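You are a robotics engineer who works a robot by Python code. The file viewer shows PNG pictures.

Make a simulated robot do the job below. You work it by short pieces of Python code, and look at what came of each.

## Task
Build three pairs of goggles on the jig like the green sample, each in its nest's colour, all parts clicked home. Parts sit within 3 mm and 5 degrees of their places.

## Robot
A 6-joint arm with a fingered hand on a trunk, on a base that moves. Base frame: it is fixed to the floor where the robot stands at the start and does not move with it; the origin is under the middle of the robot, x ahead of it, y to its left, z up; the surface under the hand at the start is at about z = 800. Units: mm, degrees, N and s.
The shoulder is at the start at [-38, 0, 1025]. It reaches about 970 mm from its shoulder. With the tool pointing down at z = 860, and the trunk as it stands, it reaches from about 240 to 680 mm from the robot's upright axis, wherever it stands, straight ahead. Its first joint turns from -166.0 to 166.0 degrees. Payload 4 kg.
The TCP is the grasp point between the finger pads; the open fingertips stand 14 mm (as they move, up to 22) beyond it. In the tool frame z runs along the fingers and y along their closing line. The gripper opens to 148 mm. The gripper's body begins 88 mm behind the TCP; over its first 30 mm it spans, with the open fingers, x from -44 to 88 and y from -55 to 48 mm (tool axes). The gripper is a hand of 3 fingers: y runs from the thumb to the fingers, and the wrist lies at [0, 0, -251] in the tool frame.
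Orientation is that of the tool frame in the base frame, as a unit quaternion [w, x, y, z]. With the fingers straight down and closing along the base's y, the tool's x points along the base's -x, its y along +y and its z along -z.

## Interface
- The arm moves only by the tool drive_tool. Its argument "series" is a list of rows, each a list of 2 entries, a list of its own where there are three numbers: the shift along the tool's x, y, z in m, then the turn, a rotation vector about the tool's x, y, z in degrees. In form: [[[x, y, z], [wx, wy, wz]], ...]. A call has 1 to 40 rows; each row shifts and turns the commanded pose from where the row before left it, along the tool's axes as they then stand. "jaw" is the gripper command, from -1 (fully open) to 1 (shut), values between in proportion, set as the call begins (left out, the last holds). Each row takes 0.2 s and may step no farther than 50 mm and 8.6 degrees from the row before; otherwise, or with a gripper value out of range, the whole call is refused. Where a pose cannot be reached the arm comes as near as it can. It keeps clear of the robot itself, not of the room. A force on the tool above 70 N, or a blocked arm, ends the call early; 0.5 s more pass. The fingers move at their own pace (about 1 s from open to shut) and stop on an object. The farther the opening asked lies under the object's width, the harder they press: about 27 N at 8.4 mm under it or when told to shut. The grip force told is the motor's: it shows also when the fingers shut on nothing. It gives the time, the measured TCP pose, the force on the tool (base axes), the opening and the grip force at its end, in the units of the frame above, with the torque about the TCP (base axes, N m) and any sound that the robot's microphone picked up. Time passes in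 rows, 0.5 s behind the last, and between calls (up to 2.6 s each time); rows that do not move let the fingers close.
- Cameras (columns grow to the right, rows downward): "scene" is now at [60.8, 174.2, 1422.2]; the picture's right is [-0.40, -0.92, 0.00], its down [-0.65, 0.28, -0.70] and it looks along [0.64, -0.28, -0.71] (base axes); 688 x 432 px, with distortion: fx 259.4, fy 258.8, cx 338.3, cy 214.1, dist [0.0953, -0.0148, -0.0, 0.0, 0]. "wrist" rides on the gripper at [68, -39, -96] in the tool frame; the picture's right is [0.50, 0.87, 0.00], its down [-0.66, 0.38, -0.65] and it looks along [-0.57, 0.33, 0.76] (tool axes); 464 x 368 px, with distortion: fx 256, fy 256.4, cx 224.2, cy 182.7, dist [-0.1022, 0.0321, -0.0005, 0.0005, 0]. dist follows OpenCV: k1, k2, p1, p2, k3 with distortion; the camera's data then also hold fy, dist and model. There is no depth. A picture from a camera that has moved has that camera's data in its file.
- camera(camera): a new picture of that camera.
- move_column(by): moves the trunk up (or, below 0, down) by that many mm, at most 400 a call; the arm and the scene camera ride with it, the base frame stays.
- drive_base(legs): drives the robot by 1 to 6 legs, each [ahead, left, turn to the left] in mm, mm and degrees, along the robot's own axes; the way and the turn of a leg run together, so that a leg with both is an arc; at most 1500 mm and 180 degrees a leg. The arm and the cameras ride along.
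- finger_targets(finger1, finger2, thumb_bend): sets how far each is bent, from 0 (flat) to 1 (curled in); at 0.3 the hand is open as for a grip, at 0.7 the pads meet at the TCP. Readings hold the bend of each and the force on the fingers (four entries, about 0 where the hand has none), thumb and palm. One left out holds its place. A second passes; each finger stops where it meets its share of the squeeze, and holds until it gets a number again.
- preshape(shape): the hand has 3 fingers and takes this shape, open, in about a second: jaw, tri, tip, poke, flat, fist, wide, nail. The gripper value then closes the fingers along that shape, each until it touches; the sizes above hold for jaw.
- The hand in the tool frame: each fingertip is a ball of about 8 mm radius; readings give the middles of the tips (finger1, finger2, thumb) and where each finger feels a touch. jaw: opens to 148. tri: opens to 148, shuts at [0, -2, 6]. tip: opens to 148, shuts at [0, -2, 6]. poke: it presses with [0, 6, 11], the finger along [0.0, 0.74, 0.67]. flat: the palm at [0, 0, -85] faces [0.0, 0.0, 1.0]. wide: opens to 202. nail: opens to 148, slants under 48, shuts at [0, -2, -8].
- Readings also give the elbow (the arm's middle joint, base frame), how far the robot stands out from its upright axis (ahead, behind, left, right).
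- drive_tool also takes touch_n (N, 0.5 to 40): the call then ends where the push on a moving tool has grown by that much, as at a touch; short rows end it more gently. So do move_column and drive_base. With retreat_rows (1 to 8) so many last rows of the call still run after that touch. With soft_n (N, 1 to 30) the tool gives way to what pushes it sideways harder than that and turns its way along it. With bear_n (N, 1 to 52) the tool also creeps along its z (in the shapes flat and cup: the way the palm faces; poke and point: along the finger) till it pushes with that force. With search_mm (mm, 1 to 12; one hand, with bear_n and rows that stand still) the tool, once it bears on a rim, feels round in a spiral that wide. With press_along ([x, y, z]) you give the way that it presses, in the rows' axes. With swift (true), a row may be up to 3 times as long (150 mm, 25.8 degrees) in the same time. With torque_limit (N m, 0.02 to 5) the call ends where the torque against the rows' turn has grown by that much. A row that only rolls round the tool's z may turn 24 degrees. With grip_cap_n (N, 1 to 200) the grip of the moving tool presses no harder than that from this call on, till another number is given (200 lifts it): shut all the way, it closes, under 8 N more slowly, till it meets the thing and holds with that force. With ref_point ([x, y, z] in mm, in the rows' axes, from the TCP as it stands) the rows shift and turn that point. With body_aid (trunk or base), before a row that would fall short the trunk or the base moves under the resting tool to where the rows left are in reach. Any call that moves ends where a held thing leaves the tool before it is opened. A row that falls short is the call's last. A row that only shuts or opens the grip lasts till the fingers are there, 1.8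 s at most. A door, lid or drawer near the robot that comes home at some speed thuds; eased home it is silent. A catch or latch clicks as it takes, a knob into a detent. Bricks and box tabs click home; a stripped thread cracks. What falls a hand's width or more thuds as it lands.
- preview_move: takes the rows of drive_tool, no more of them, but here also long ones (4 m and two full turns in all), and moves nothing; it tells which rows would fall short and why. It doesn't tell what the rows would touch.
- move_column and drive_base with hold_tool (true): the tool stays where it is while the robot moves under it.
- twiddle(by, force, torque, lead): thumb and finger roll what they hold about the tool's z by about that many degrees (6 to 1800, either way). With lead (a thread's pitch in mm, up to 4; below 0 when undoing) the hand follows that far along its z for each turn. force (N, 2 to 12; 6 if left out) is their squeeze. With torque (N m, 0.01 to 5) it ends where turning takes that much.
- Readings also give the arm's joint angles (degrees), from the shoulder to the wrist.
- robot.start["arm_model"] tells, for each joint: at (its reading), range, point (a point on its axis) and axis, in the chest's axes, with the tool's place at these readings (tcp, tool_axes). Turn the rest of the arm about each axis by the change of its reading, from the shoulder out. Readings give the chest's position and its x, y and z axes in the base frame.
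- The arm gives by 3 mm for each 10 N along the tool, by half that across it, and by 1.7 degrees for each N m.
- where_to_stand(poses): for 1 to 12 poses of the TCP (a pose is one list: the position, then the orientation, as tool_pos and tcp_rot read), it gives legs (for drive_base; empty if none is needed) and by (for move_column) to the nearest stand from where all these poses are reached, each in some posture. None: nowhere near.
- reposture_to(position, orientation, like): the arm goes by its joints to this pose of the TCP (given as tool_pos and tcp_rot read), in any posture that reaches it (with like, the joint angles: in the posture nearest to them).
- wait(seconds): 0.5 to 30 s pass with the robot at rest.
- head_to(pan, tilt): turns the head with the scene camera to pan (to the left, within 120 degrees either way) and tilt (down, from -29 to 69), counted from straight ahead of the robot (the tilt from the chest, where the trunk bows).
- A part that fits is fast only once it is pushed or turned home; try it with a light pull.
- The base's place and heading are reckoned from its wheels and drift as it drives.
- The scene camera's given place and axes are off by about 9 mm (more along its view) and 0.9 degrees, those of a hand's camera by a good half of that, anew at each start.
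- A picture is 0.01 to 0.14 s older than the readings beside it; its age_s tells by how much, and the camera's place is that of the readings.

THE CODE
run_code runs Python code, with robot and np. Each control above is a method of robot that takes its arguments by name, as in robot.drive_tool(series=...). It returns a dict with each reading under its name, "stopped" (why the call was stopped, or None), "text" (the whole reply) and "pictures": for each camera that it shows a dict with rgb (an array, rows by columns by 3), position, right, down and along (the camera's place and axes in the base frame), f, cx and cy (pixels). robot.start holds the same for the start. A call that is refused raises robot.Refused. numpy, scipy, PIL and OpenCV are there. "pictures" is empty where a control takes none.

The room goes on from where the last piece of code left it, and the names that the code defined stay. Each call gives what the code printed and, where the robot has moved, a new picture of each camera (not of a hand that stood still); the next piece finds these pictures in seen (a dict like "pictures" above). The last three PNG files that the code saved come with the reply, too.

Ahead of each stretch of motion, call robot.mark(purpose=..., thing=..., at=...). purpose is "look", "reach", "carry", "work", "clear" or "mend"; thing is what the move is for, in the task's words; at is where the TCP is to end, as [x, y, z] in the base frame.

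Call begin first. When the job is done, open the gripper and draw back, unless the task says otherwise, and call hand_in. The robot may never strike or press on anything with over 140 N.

Request:
begin()

```text
The code runs in /workdir/runs/start0.
time: 0.0
tool_pos: [293.2, 180.8, 1114.2]
tcp_rot: [0.0, 0.0, 1.0, 0.0]
wrist_force: [-0.5, 0.3, -0.2]
wrist_torque: [-0.01, -0.02, 0.02]
opening: 147.9
finger_force: 0.1
shape: jaw
bend: [0.3, 0.3, 0.3]
finger forces: [0.0, 0.1, 0.1, 0.0, 0.1, 0.0]
fingertips: [[70.2, 41.1, 6.7], [-71.0, 41.1, 5.7], [0.8, -81.5, 6.1]]
joint angles: [-34.6, -10.1, 0.0, 102.7, -6.2, 78.5, -54.6]
elbow: [8.7, -15.6, 1399.7]
trunk travel left (down, up): [-175.0, 142.0]
robot x, y, heading: [-1.8, -1.8, 0.0]
stands out: [377.0, 313.0, 358.0, 260.0]
chest position: [-67.3, 0.3, 1030.2]
chest axes: [[0.9823, 0.0, -0.1875], [0.0, 1.0, 0.0], [0.1875, 0.0, 0.9823]]
head pan, tilt: [-23.4, 45.5]
at 0 s; pictures: scene, wrist
```

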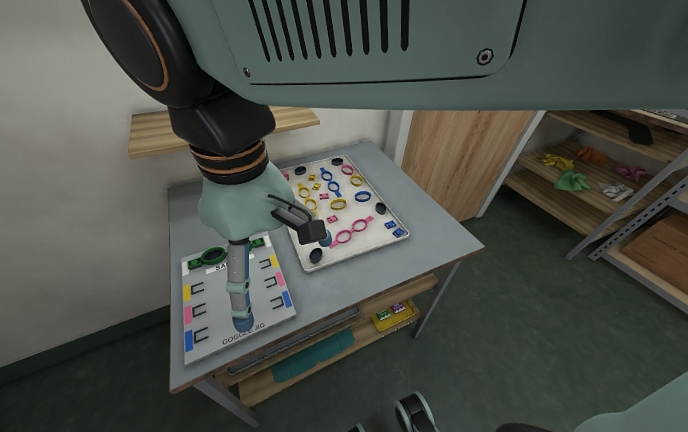

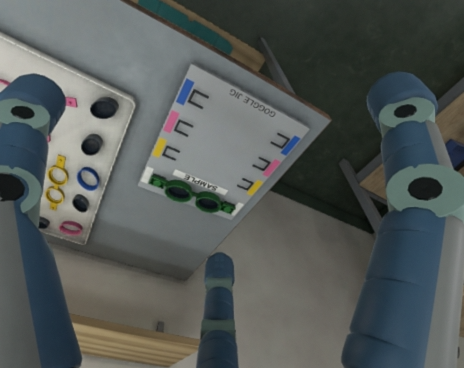

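```python
import numpy as np, cv2, os
from PIL import Image
print(os.getcwd())
s=robot.start
print({k:v for k,v in s.items() if k not in('pictures','text')})
for c,p in s['pictures'].items():
    print(c,{k:v for k,v in p.items() if k!='rgb'})
def up(rgb,name,box=None,k=3):
    im=Image.fromarray(np.asarray(rgb).astype(np.uint8))
    if box: im=im.crop(box)
    im=im.resize((im.width*k,im.height*k),Image.LANCZOS); im.save(name)
up(s['pictures']['scene']['rgb'],'a.png',(160,130,440,390),5)
up(s['pictures']['wrist']['rgb'],'b.png',(0,20,340,280),4)
```

```text
/workdir/runs/start0
{'stopped': None, 'time': 0.0, 'tool_pos': [293.2, 180.8, 1114.2], 'tcp_rot': [0.0, 0.0, 1.0, 0.0], 'wrist_force': [-0.5, 0.3, -0.2], 'wrist_torque': [-0.01, -0.02, 0.02], 'opening': 147.9, 'finger_force': 0.1, 'shape': 'jaw', 'bend': [0.3, 0.3, 0.3], 'finger forces': [0.0, 0.1, 0.1, 0.0, 0.1, 0.0], 'fingertips': [[70.2, 41.1, 6.7], [-71.0, 41.1, 5.7], [0.8, -81.5, 6.1]], 'joint angles': [-34.6, -10.1, 0.0, 102.7, -6.2, 78.5, -54.6], 'elbow': [8.7, -15.6, 1399.7], 'trunk travel left (down, up)': [-175.0, 142.0], 'robot x, y, heading': [-1.8, -1.8, 0.0], 'stands out': [377.0, 313.0, 358.0, 260.0], 'chest position': [-67.3, 0.3, 1030.2], 'chest axes': [[0.9823, 0.0, -0.1875], [0.0, 1.0, 0.0], [0.1875, 0.0, 0.9823]], 'head pan, tilt': [-23.4, 45.5], 'arm_model': {'at': [-34.6, -10.05, 0.0, 102.69, -6.24, 78.49, -54.63], 'range': [[-164.0, 164.0], [-84.0, 118.0], [0.0, 0.0], [2.0, 147.0], [-164.0, 164.0], [-115.0, 115.0], [-172.0, 172.0]], 'point': [[30.0, 0.0, -167.5], [30.0, 0.0, 0.0], [13.9, -11.1, 110.6], [7.0, -15.9, 375.3], [99.4, 47.9, 408.2], [292.6, 181.2, 397.4], [305.8, 181.2, 328.6]], 'axis': [[0.0, 0.0, -1.0], [-0.5679, 0.8231, 0.0], [0.0, 0.0, 0.0], [-0.5679, 0.8231, 0.0], [0.8222, 0.5673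, -0.0461], [-0.5687, 0.8154, -0.1086], [0.1876, 0.0001, -0.9822]], 'slides': [False, False, False, False, False, False, False], 'tcp': [339.7, 181.2, 151.1], 'tool_axes': [[-0.9822, 0.0, -0.1876], [0.0, 1.0, 0.0001], [0.1876, 0.0001, -0.9822]]}}
scene {'position': array([  60.8,  174.2, 1422.2]), 'right': array([-0.3976, -0.9176,  0.    ]), 'down': array([-0.6545,  0.2836, -0.7008]), 'along': array([ 0.643 , -0.2786, -0.7134]), 'f': 259.4, 'cx': 338.3, 'cy': 214.1, 'fy': 258.8, 'dist': array([ 0.0953, -0.0148, -0.    ,  0.    ,  0.    ]), 'model': 'radial', 'age_s': 0.038}
wrist {'position': array([ 225.6,  142.2, 1209.8]), 'right': array([-0.5004,  0.8658,  0.0017]), 'down': array([0.6558, 0.3778, 0.6536]), 'along': array([ 0.5653,  0.3282, -0.7567]), 'f': 256.0, 'cx': 224.2, 'cy': 182.7, 'fy': 256.4, 'dist': array([-0.1022,  0.0321, -0.0005,  0.0005,  0.    ]), 'model': 'radial', 'age_s': 0.029}
at 0 s; pictures: a.png, b.png
```

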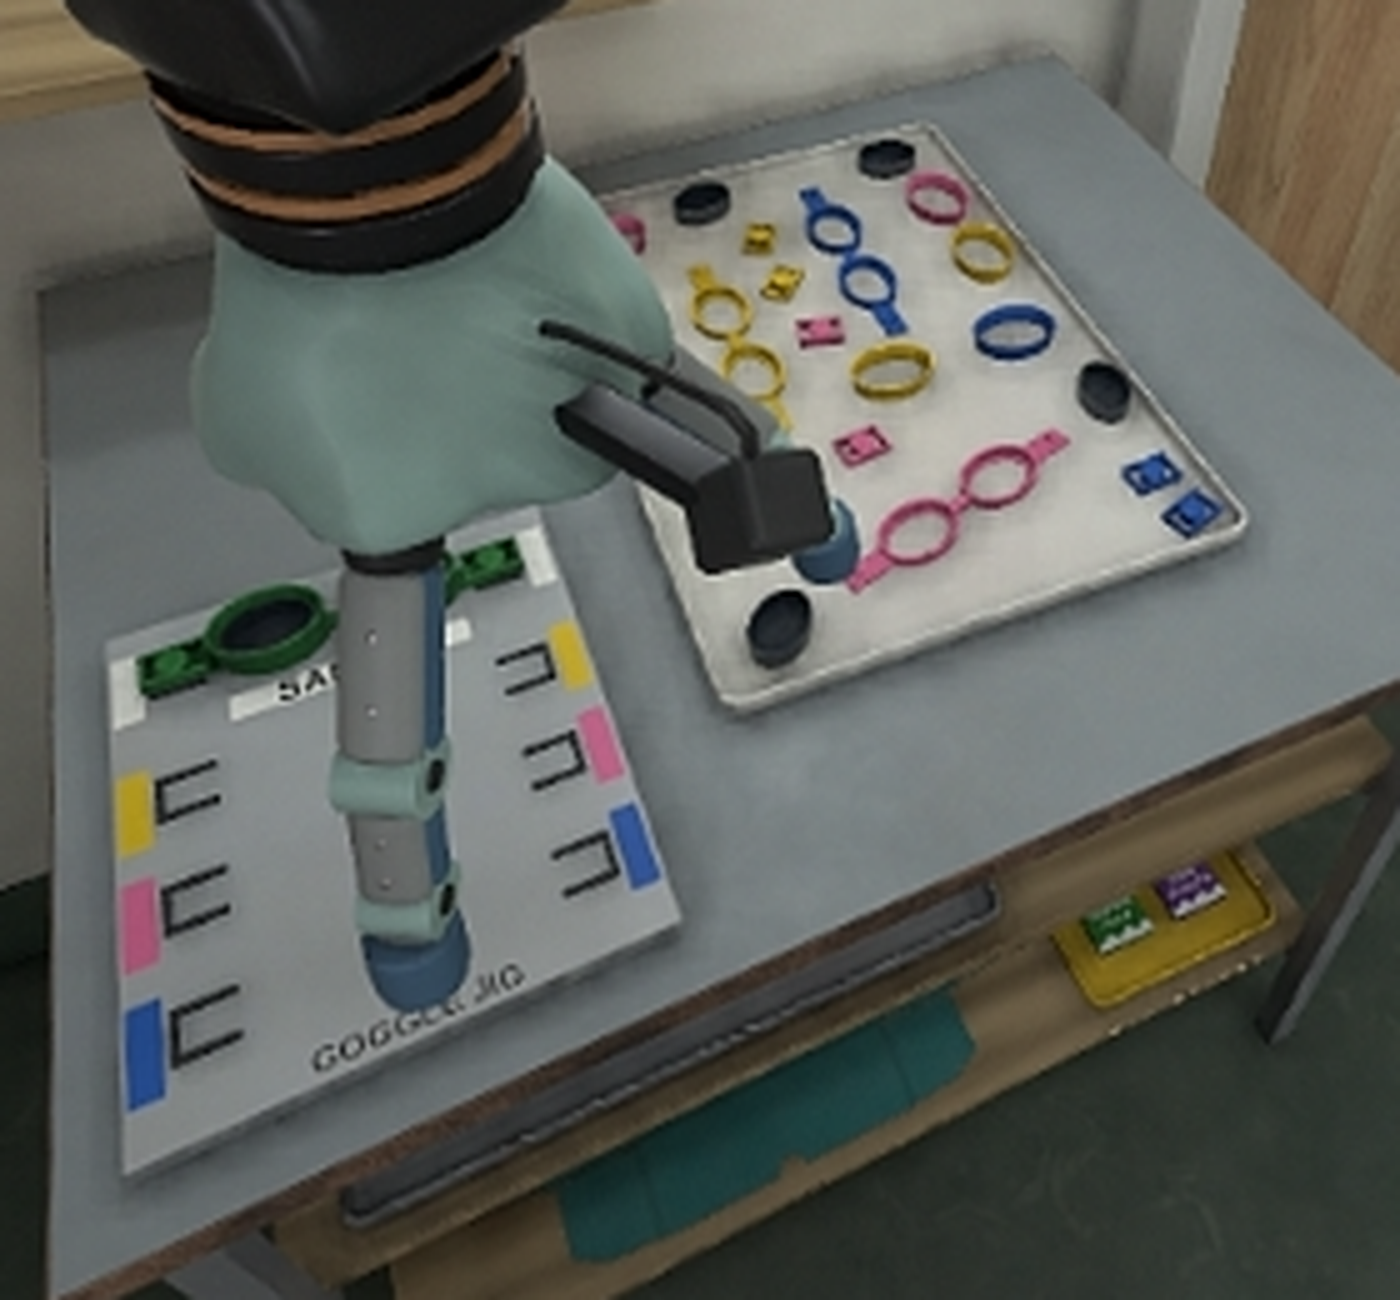

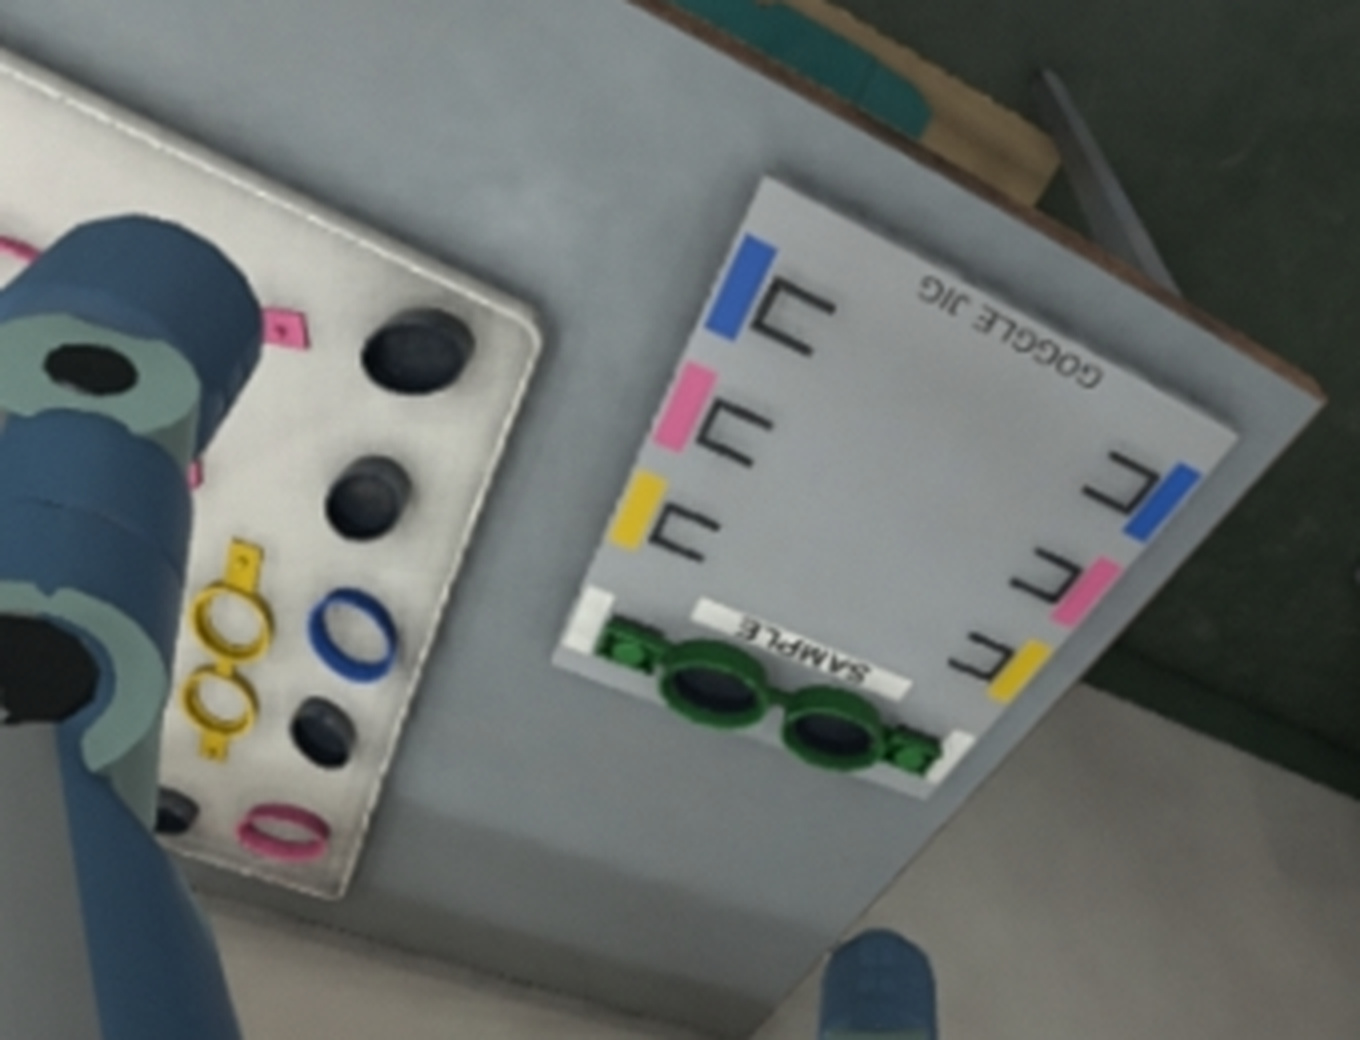

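```python
from scipy.spatial.transform import Rotation as Rot
def Kof(p): return np.array([[p['f'],0,p['cx']],[0,p['fy'],p['cy']],[0,0,1.]])
def Rof(p):
    R=np.array([p['right'],p['down'],p['along']],float); u,_,vt=np.linalg.svd(R); return u@vt
def proj(p,X):
    X=np.asarray(X,float); sh=X.shape[:-1]
    c=(X.reshape(-1,3)-p['position'])@Rof(p).T
    z=np.maximum(c[:,2],1e-3)
    x=c[:,0]/z;y=c[:,1]/z;r2=x*x+y*y;k1,k2,p1,p2,k3=p['dist']
    d=1+k1*r2+k2*r2*r2+k3*r2**3
    xd=x*d+2*p1*x*y+p2*(r2+2*x*x); yd=y*d+p1*(r2+2*y*y)+2*p2*x*y
    uv=np.stack([p['f']*xd+p['cx'],p['fy']*yd+p['cy']],-1)
    uv[(c[:,2]<1)|(r2>3.2)]=-1e4
    return uv.reshape(sh+(2,))
def ray(p,uv):
    uv=np.asarray(uv,float).reshape(-1,1,2)
    n=cv2.undistortPointsIter(uv,Kof(p),np.array(p['dist'],float),None,None,(3,100,1e-9)).reshape(-1,2)
    d=np.c_[n,np.ones(len(n))]@Rof(p); return d/np.linalg.norm(d,axis=1)[:,None]
def back(p,uv,z):
    d=ray(p,uv); t=(z-p['position'][2])/d[:,2]; return p['position']+d*t[:,None]
def tri(ps,uvs):
    A=np.zeros((3,3));b=np.zeros(3)
    for p,uv in zip(ps,uvs):
        d=ray(p,uv)[0];M=np.eye(3)-np.outer(d,d);A+=M;b+=M@p['position']
    X=np.linalg.solve(A,b)
    return X,[np.round(proj(p,X)-uv,1) for p,uv in zip(ps,uvs)]
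def ortho(p,z,x0,x1,y0,y1,k=2,name=None,grid=50,rgb=None):
    # up = +x, left = +y
    xs=x1-(np.arange(int((x1-x0)*k))+.5)/k; ys=y1-(np.arange(int((y1-y0)*k))+.5)/k
    X,Y=np.meshgrid(xs,ys,indexing='ij')
    uv=proj(p,np.stack([X,Y,np.full_like(X,z)],-1)).astype(np.float32)
    im=cv2.remap(np.asarray(p['rgb'] if rgb is None else rgb).astype(np.uint8),uv[...,0],uv[...,1],cv2.INTER_CUBIC)
    im=np.ascontiguousarray(im)
    if grid:
        for x in np.arange(np.ceil(x0/grid)*grid,x1,grid):
            r=int((x1-x)*k); cv2.line(im,(0,r),(12,r),(255,0,0),1); cv2.putText(im,'%d'%x,(14,r+4),0,.4,(255,0,0),1)
            for y in np.arange(np.ceil(y0/grid)*grid,y1,grid):
                c=int((y1-y)*k); cv2.drawMarker(im,(c,r),(255,0,0),cv2.MARKER_CROSS,5,1)
        for y in np.arange(np.ceil(y0/grid)*grid,y1,grid):
            c=int((y1-y)*k); cv2.line(im,(c,0),(c,12),(255,0,0),1); cv2.putText(im,'%d'%y,(c-12,24),0,.4,(255,0,0),1)
    if name: Image.fromarray(im).save(name)
    return im
S0=s['pictures']['scene'];W0=s['pictures']['wrist']
def sp(x,y): return np.array([160+(x+.5)/5-.5,130+(y+.5)/5-.5])
def wp(x,y): return np.array([(x+.5)/4-.5,20+(y+.5)/4-.5])
for a,b in [((680,915),(765,177)),((124,1172),(1238,435)),((106,645),(925,797)),((540,512),(553,660)),((635,846),(740,287)),((145,1054),(1162,501)),((568,654),(637,510)),((135,813),(1019,671)),((780,625),(418,350))]:
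    print(tri([S0,W0],[sp(*a),wp(*b)]))
ortho(S0,805,200,750,-450,400,1.6,'a.png');ortho(W0,805,200,750,-450,400,1.6,'b.png')
```

```text
(array([342.23593442, 157.07673911, 825.61840355]), [array([ 1.3, -0.1]), array([1.4, 1.6])])
(array([349.35203731, 398.64610701, 788.42475285]), [array([1.6, 1.3]), array([0.1, 2.3])])
(array([677.61059124, 423.11023856, 749.72026185]), [array([0.2, 1.3]), array([-0.7,  1.2])])
(array([714.97167955, 164.88268622, 714.60799973]), [array([-0.1,  0.4]), array([-0.5,  0.3])])
(array([389.75695307, 167.23224137, 812.79631539]), [array([1.3, 0.2]), array([1.2, 1.7])])
(array([397.08036082, 391.78609886, 786.24833338]), [array([1.3, 1.3]), array([-0. ,  2.1])])
(array([548.3873531 , 172.08583212, 762.43562681]), [array([1.1, 1.1]), array([0.1, 2.3])])
(array([533.8472603 , 400.17372941, 774.01380988]), [array([0.7, 1.4]), array([-0.5,  1.7])])
(array([392.73303338,  85.48916873, 947.41522528]), [array([-0.1,  0.1]), array([-0.4,  0. ])])
at 0 s; pictures: a.png, b.png
```

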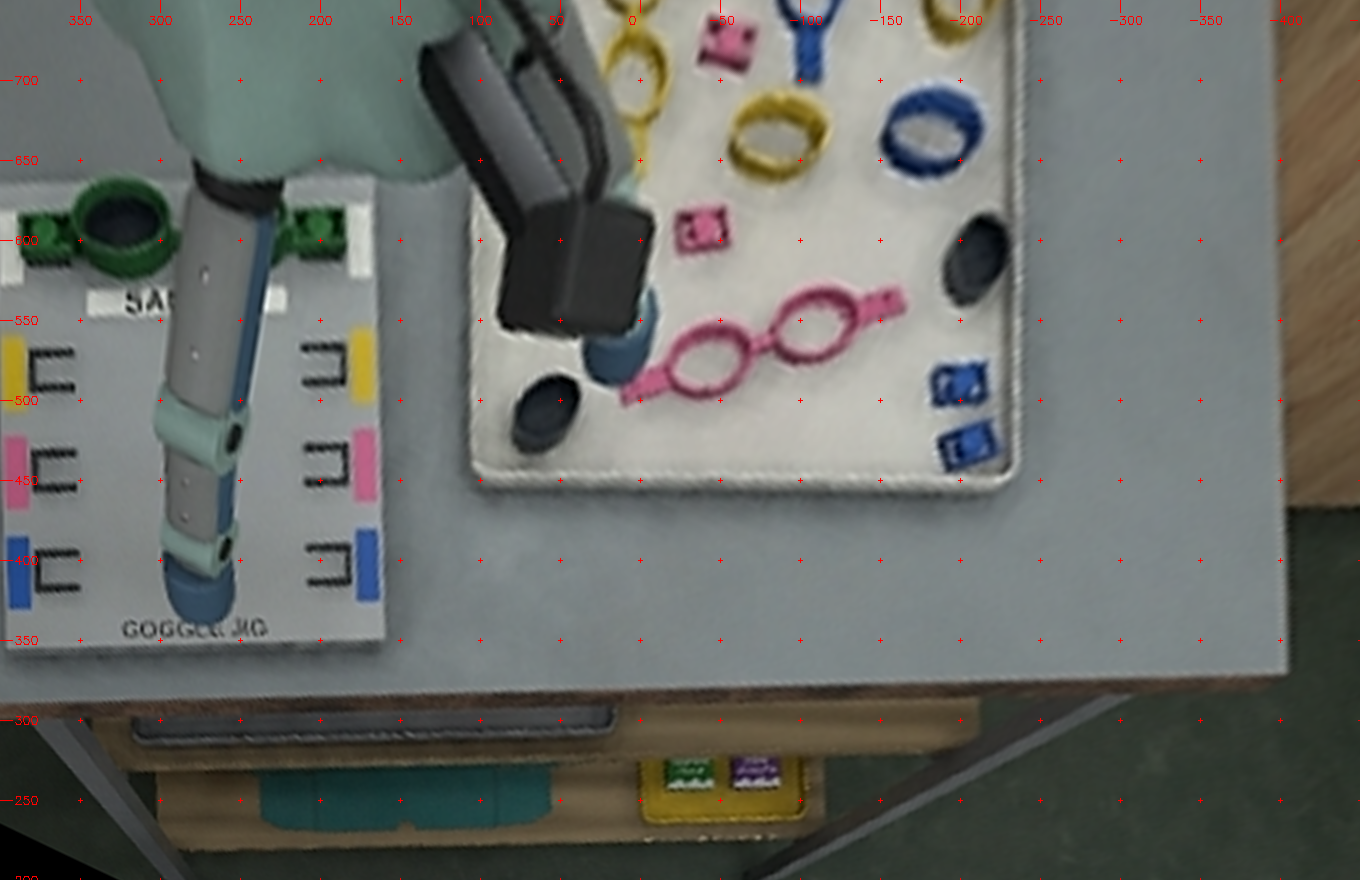

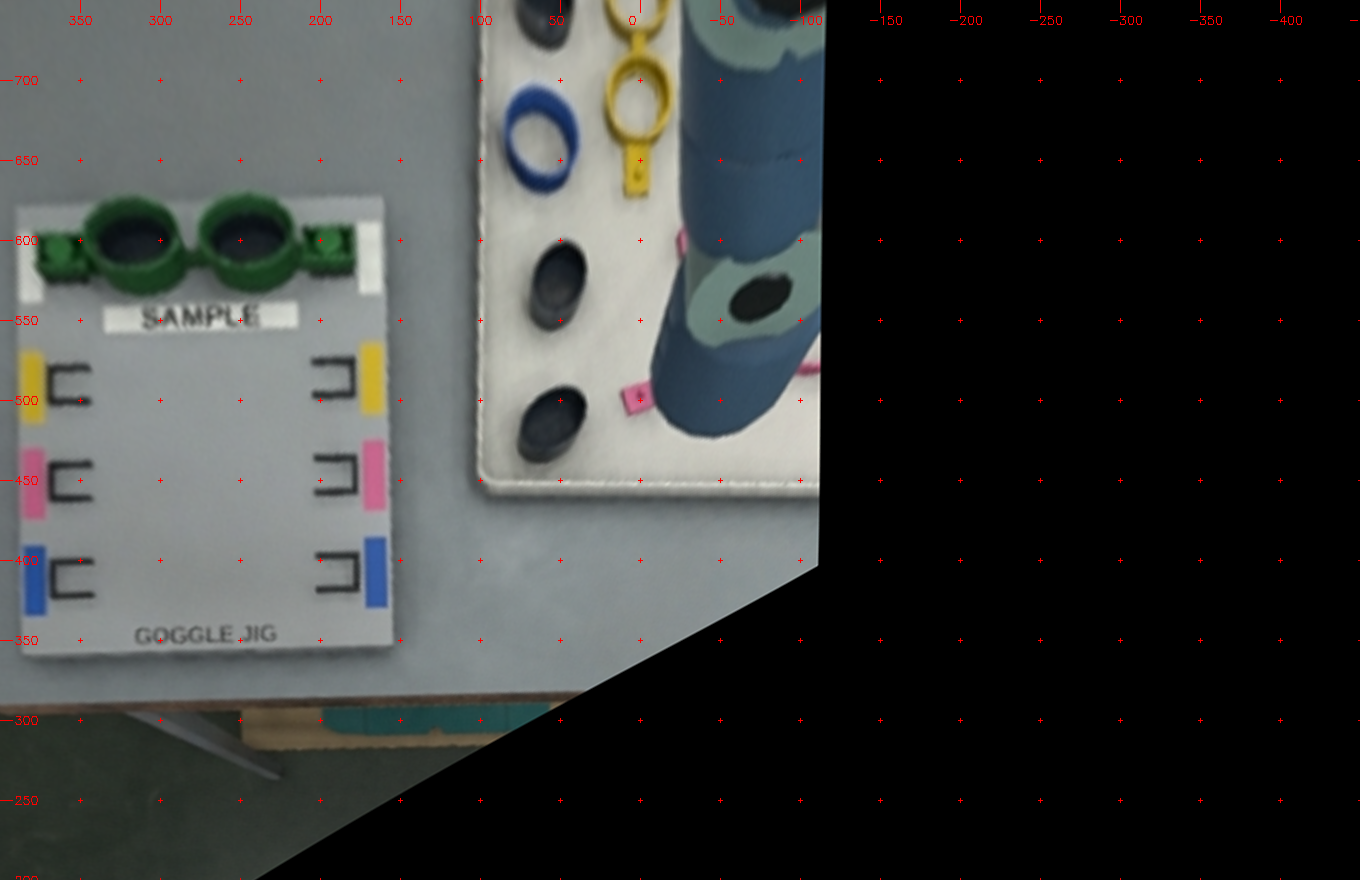

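```python
def shot(c,n=4):
    ps=[robot.camera(camera=c)['pictures'][c] for _ in range(n)]
    p=dict(ps[-1]); p['rgb']=np.mean([q['rgb'].astype(float) for q in ps],0); p['sd']=np.std([q['rgb'].astype(float) for q in ps],0).mean()
    return p
S0=shot('scene',6);W0=shot('wrist',6);print(S0['sd'],W0['sd'],S0['position'],W0['position'])
ortho(S0,805,300,950,-300,420,1.8,'a.png');ortho(W0,805,300,950,-150,420,1.8,'b.png')
up(W0['rgb'],'c.png',(135,155,250,225),11)
print(robot.camera(camera='scene')['text'])
```

```text
0.6630669860911618 3.413719869965024 [  60.8  174.2 1422.2] [ 225.6  142.2 1209.8]
taken
at 0 s; pictures: a.png, b.png, c.png
```

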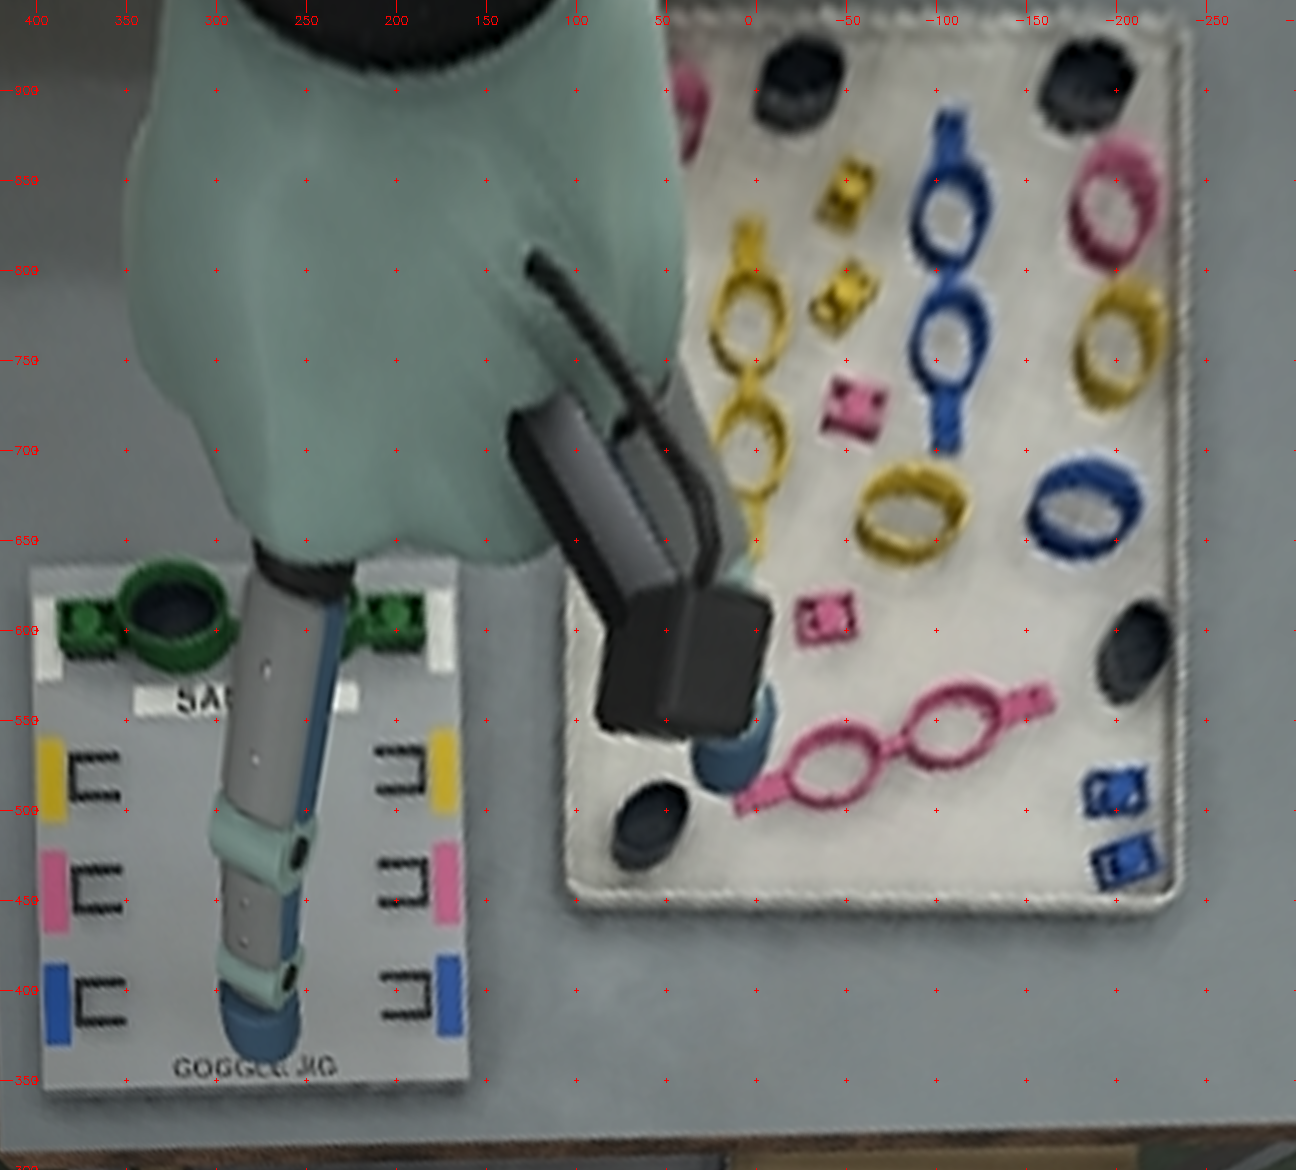

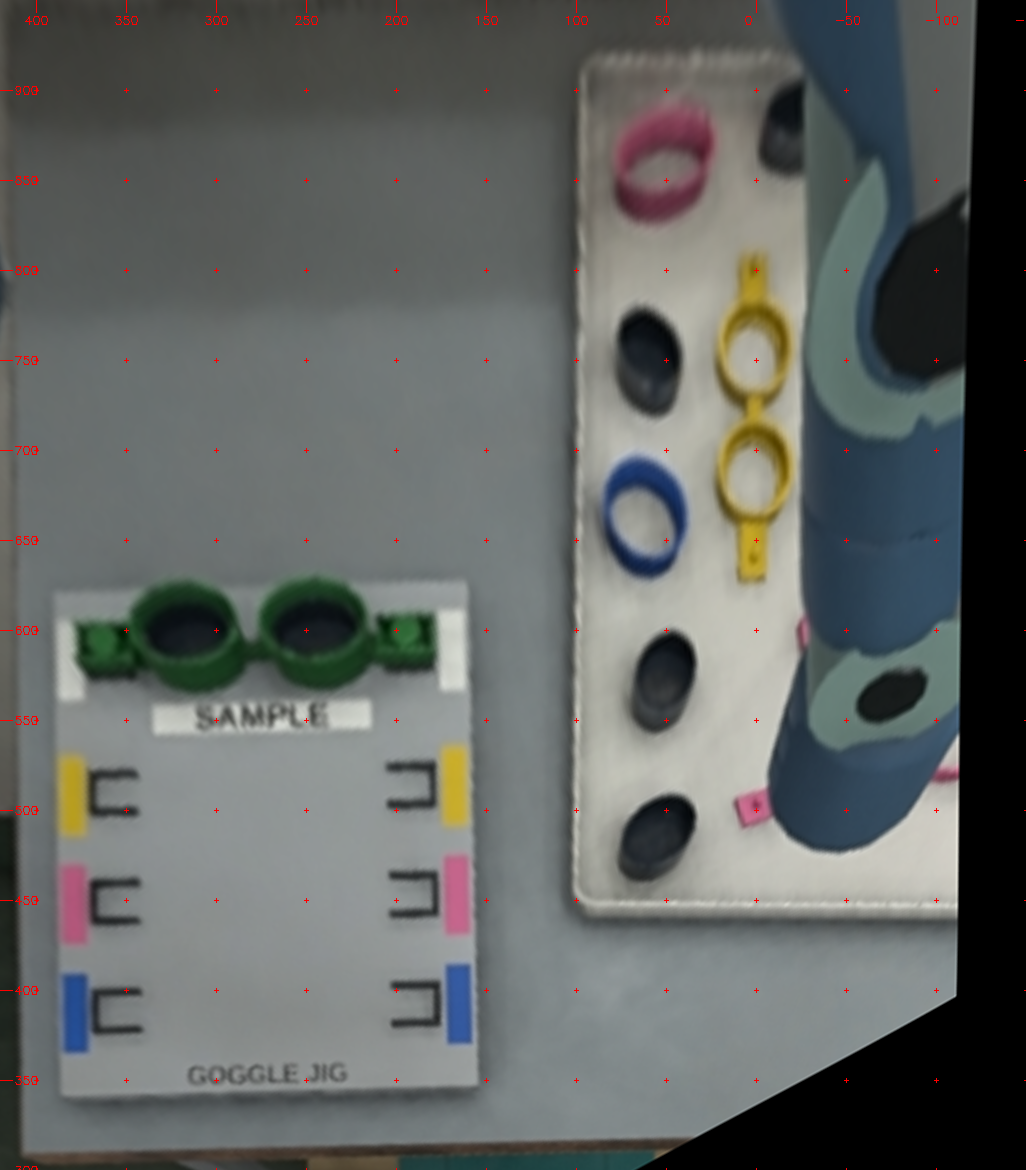

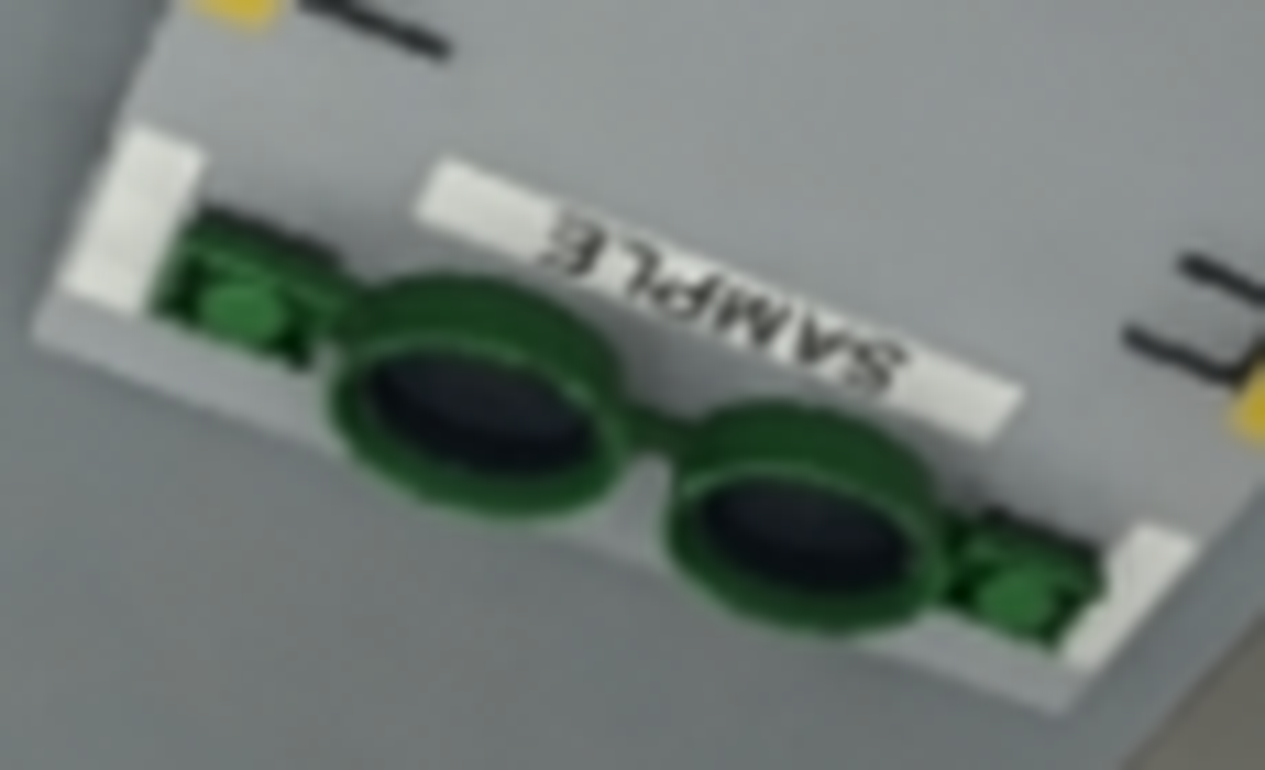

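```python
def Rdown(yaw,tilt=None):
    # yaw 0: tool y along +y
    return Rot.from_euler('z',yaw,degrees=True)*Rot.from_quat([0,1,0,0])
def qof(R):
    q=R.as_quat(); return [float(q[3]),float(q[0]),float(q[1]),float(q[2])]
def Rq(q): return Rot.from_quat([q[1],q[2],q[3],q[0]])
def pose(p,yaw): return [float(v) for v in p]+qof(Rdown(yaw))
for ps in ([[890,-185,810]],[[880,-25,810]],[[830,-195,810]],[[750,-200,810]],[[890,-185,810],[390,370,815],[390,190,815]],[[750,0,810],[390,280,815]],[[530,-75,810],[450,280,815]]):
    try:
        r=robot.where_to_stand(poses=[pose(p,0) for p in ps]); print(ps,r['text'])
    except Exception as e: print(ps,e)
```

```text
[[890, -185, 810]] legs: [[600.0, -600.0, 0.0]]
by: 100.0
[[880, -25, 810]] legs: [[225.0, 0.0, 0.0]]
by: 100.0
[[830, -195, 810]] legs: [[225.0, -75.0, 0.0]]
by: 100.0
[[750, -200, 810]] legs: [[225.0, -75.0, 0.0]]
by: 0.0
[[890, -185, 810], [390, 370, 815], [390, 190, 815]] legs: None
by: None
[[750, 0, 810], [390, 280, 815]] legs: [[225.0, 0.0, 0.0]]
by: 0.0
[[530, -75, 810], [450, 280, 815]] legs: []
by: 0.0
at 0 s; pictures: scene, wrist
```

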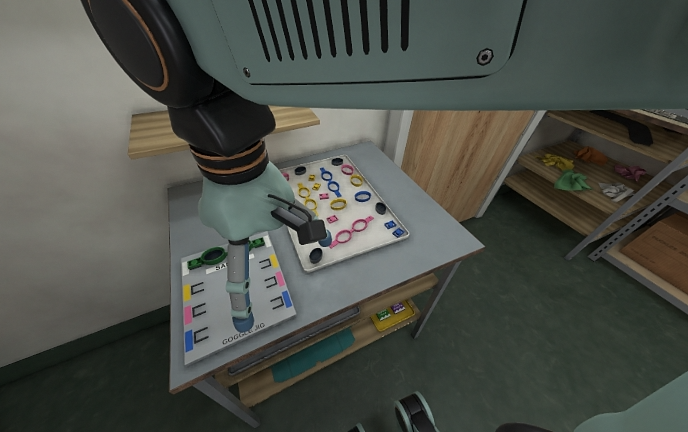

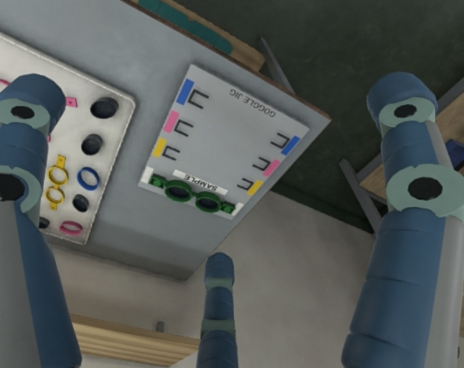

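```python
def rel(p0,R0,p1,R1):
    return [[float(v) for v in R0.inv().apply(np.array(p1,float)-p0)/1000],[float(v) for v in (R0.inv()*R1).as_rotvec(degrees=True)]]
P0=np.array(s['tool_pos']);R0=Rq(s['tcp_rot'])
for p in ([600,0,810],[660,0,810],[690,0,810],[720,0,810],[760,0,810],[665,-110,810],[165,190,820],[165,370,820],[165,280,820],[220,0,820]):
    r=robot.preview_move(series=[rel(P0,R0,p,Rdown(0))]); print(p,r['text'])
print(back(S0,[[415,395],[357,425]],100),back(S0,[[415,395],[357,425]],200))
print('table corners',back(S0,[[170,389],[484,246],[371,143],[167,186]],800))
print('leg feet',back(S0,[[256,427],[414,338]],0))
up(S0['rgb'],'a.png',(150,230,688,432),3)
```

```text
[600, 0, 810] every row is in reach
fingertips at the last pose, as now bent (base frame): [[530.0, 41.0, 805.0], [672.0, 41.0, 805.0], [601.0, -82.0, 805.0]]
[660, 0, 810] every row is in reach
fingertips at the last pose, as now bent (base frame): [[590.0, 41.0, 805.0], [732.0, 41.0, 805.0], [661.0, -82.0, 805.0]]
[690, 0, 810] would fall short: row 1 (row 1: the arm is stretched; short by 9.0 mm and 0.0 degrees; the last pose is in reach with the trunk moved by 100.0 mm; with body_aid the robot looks for a place from which the rows are in reach)
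fingertips at the last pose, as now bent (base frame): [[620.0, 41.0, 805.0], [762.0, 41.0, 805.0], [691.0, -82.0, 805.0]]
[720, 0, 810] would fall short: row 1 (row 1: the arm is stretched; short by 50.0 mm and 0.0 degrees; no clear posture reaches the last pose from here; it does with the base 100.0 mm ahead and 0.0 to the left; it does with the tool turned by [0.0, -30.0, 0.0] degrees about the base axes; with body_aid the robot looks for a place from which the rows are in reach)
fingertips at the last pose, as now bent (base frame): [[650.0, 41.0, 805.0], [792.0, 41.0, 805.0], [721.0, -82.0, 805.0]]
[760, 0, 810] would fall short: row 1 (row 1: the arm is stretched; short by 103.0 mm and 0.0 degrees; no clear posture reaches the last pose from here; it does with the base 200.0 mm ahead and 0.0 to the left; with body_aid the robot looks for a place from which the rows are in reach)
fingertips at the last pose, as now bent (base frame): [[690.0, 41.0, 805.0], [832.0, 41.0, 805.0], [761.0, -82.0, 805.0]]
[665, -110, 810] every row is in reach
fingertips at the last pose, as now bent (base frame): [[595.0, -69.0, 805.0], [737.0, -69.0, 805.0], [666.0, -192.0, 805.0]]
[165, 190, 820] every row is in reach
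fingertips at the last pose, as now bent (base frame): [[95.0, 231.0, 815.0], [237.0, 231.0, 815.0], [166.0, 108.0, 815.0]]
[165, 370, 820] every row is in reach
fingertips at the last pose, as now bent (base frame): [[95.0, 411.0, 815.0], [237.0, 411.0, 815.0], [166.0, 288.0, 815.0]]
[165, 280, 820] every row is in reach
fingertips at the last pose, as now bent (base frame): [[95.0, 321.0, 815.0], [237.0, 321.0, 815.0], [166.0, 198.0, 815.0]]
[220, 0, 820] would fall short: row 1 (row 1: joint 3 at its end (1 is at the shoulder); short by 37.0 mm and 0.0 degrees; the last pose is in reach with the trunk moved by -100.0 mm; with body_aid the robot looks for a place from which the rows are in reach)
fingertips at the last pose, as now bent (base frame): [[150.0, 41.0, 815.0], [292.0, 41.0, 815.0], [221.0, -82.0, 815.0]]
[[ 165.15466154 -215.70679088  100.        ]
 [ 175.36807882   45.9695697   100.        ]] [[ 157.26215953 -186.21754637  200.        ]
 [ 166.70312051   55.66783247  200.        ]]
table corners [[ 313.23537201  421.56441335  800.        ]
 [ 331.89288207 -407.75666541  800.        ]
 [ 979.78062363 -386.23689934  800.        ]
 [ 998.68824339  442.46504798  800.        ]]
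leg feet [[ 347.61611203  419.14204639    0.        ]
 [ 368.42224894 -382.53189418    0.        ]]
at 0 s; pictures: scene, wrist, a.png
```

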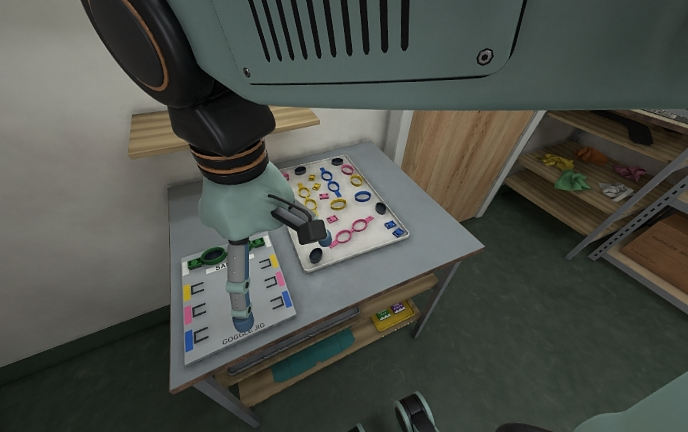

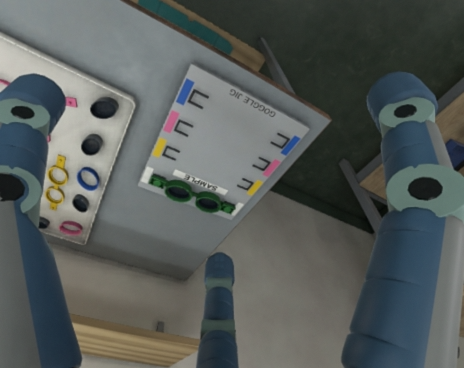

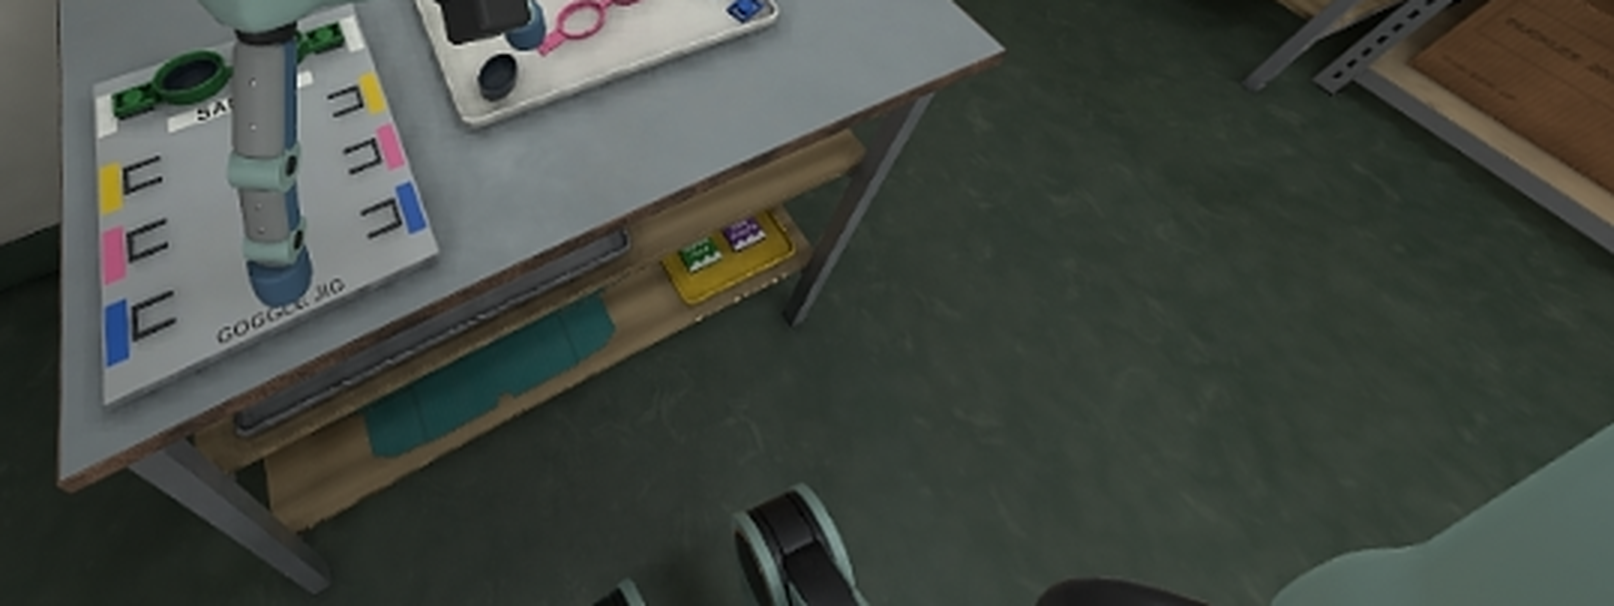

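```python
up(S0['rgb'],'a.png',(110,90,400,210),5)
up(W0['rgb'],'b.png',(40,250,300,368),5)
def backx(p,uv,x):
    d=ray(p,uv); t=(x-p['position'][0])/d[:,0]; return p['position']+d*t[:,None]
for x in (990,1010,1030): print(x,backx(S0,[[132,114],[315,110]],x))
for z in (1050,1100,1150,1200): print(z,back(S0,[[132,114],[128,152],[319,121]],z).round(), back(W0,[[72,314],[198,340]],z).round())
for ps in ([[880,-180,808],[390,370,815],[390,190,815],[870,-25,808]],[[870,-180,808],[390,370,815],[390,190,815],[870,-25,808]],[[860,-180,808],[390,370,815],[390,190,815],[860,-25,808]]):
    r=robot.where_to_stand(poses=[pose(p,0) for p in ps]); print(ps,r['text'])
for z in (810,860,900):
  for x in (665,675,685):
    r=robot.preview_move(series=[rel(P0,R0,[x,-50,z],Rdown(0))]); print(x,z,r['text'][:110])
```

```text
990 [[ 990.          415.63285302 1062.13644489]
 [ 990.         -132.85839057  990.34395414]]
1010 [[1010.          420.82942755 1054.38647599]
 [1010.         -139.46748206  981.04873146]]
1030 [[1030.          426.02600209 1046.63650709]
 [1030.         -146.07657355  971.75350877]]
1050 [[1021.  424. 1050.]
 [ 798.  417. 1050.]
 [ 786.  -76. 1050.]] [[ 716.  137. 1050.]
 [ 713.  366. 1050.]]
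1100 [[ 892.  390. 1100.]
 [ 699.  385. 1100.]
 [ 689.  -42. 1100.]] [[ 563.  139. 1100.]
 [ 560.  296. 1100.]]
1150 [[ 763.  357. 1150.]
 [ 600.  352. 1150.]
 [ 591.   -9. 1150.]] [[ 409.  140. 1150.]
 [ 408.  226. 1150.]]
1200 [[ 634.  323. 1200.]
 [ 501.  319. 1200.]
 [ 494.   25. 1200.]] [[ 256.  142. 1200.]
 [ 255.  156. 1200.]]
[[880, -180, 808], [390, 370, 815], [390, 190, 815], [870, -25, 808]] legs: None
by: None
[[870, -180, 808], [390, 370, 815], [390, 190, 815], [870, -25, 808]] legs: [[225.0, -75.0, 0.0]]
by: 100.0
[[860, -180, 808], [390, 370, 815], [390, 190, 815], [860, -25, 808]] legs: [[225.0, -75.0, 0.0]]
by: 100.0
665 810 every row is in reach
fingertips at the last pose, as now bent (base frame): [[595.0, -9.0, 805.0], [737.0, -9
675 810 every row is in reach
fingertips at the last pose, as now bent (base frame): [[605.0, -9.0, 805.0], [747.0, -9
685 810 would fall short: row 1 (row 1: the arm is stretched; short by 4.0 mm and 0.0 degrees; the last pose is in rea
665 860 every row is in reach
fingertips at the last pose, as now bent (base frame): [[595.0, -9.0, 855.0], [737.0, -9
675 860 every row is in reach
fingertips at the last pose, as now bent (base frame): [[605.0, -9.0, 855.0], [747.0, -9
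685 860 would fall short: row 1 (row 1: the arm is stretched; short by 11.0 mm and 0.0 degrees; the last pose is in re
665 900 every row is in reach
fingertips at the last pose, as now bent (base frame): [[595.0, -9.0, 895.0], [737.0, -9
675 900 would fall short: row 1 (row 1: the arm is stretched; short by 5.0 mm and 0.0 degrees; the last pose is in rea
685 900 would fall short: row 1 (row 1: the arm is stretched; short by 18.0 mm and 0.0 degrees; the last pose is in re
at 0 s; pictures: scene, wrist, a.png, b.png
```

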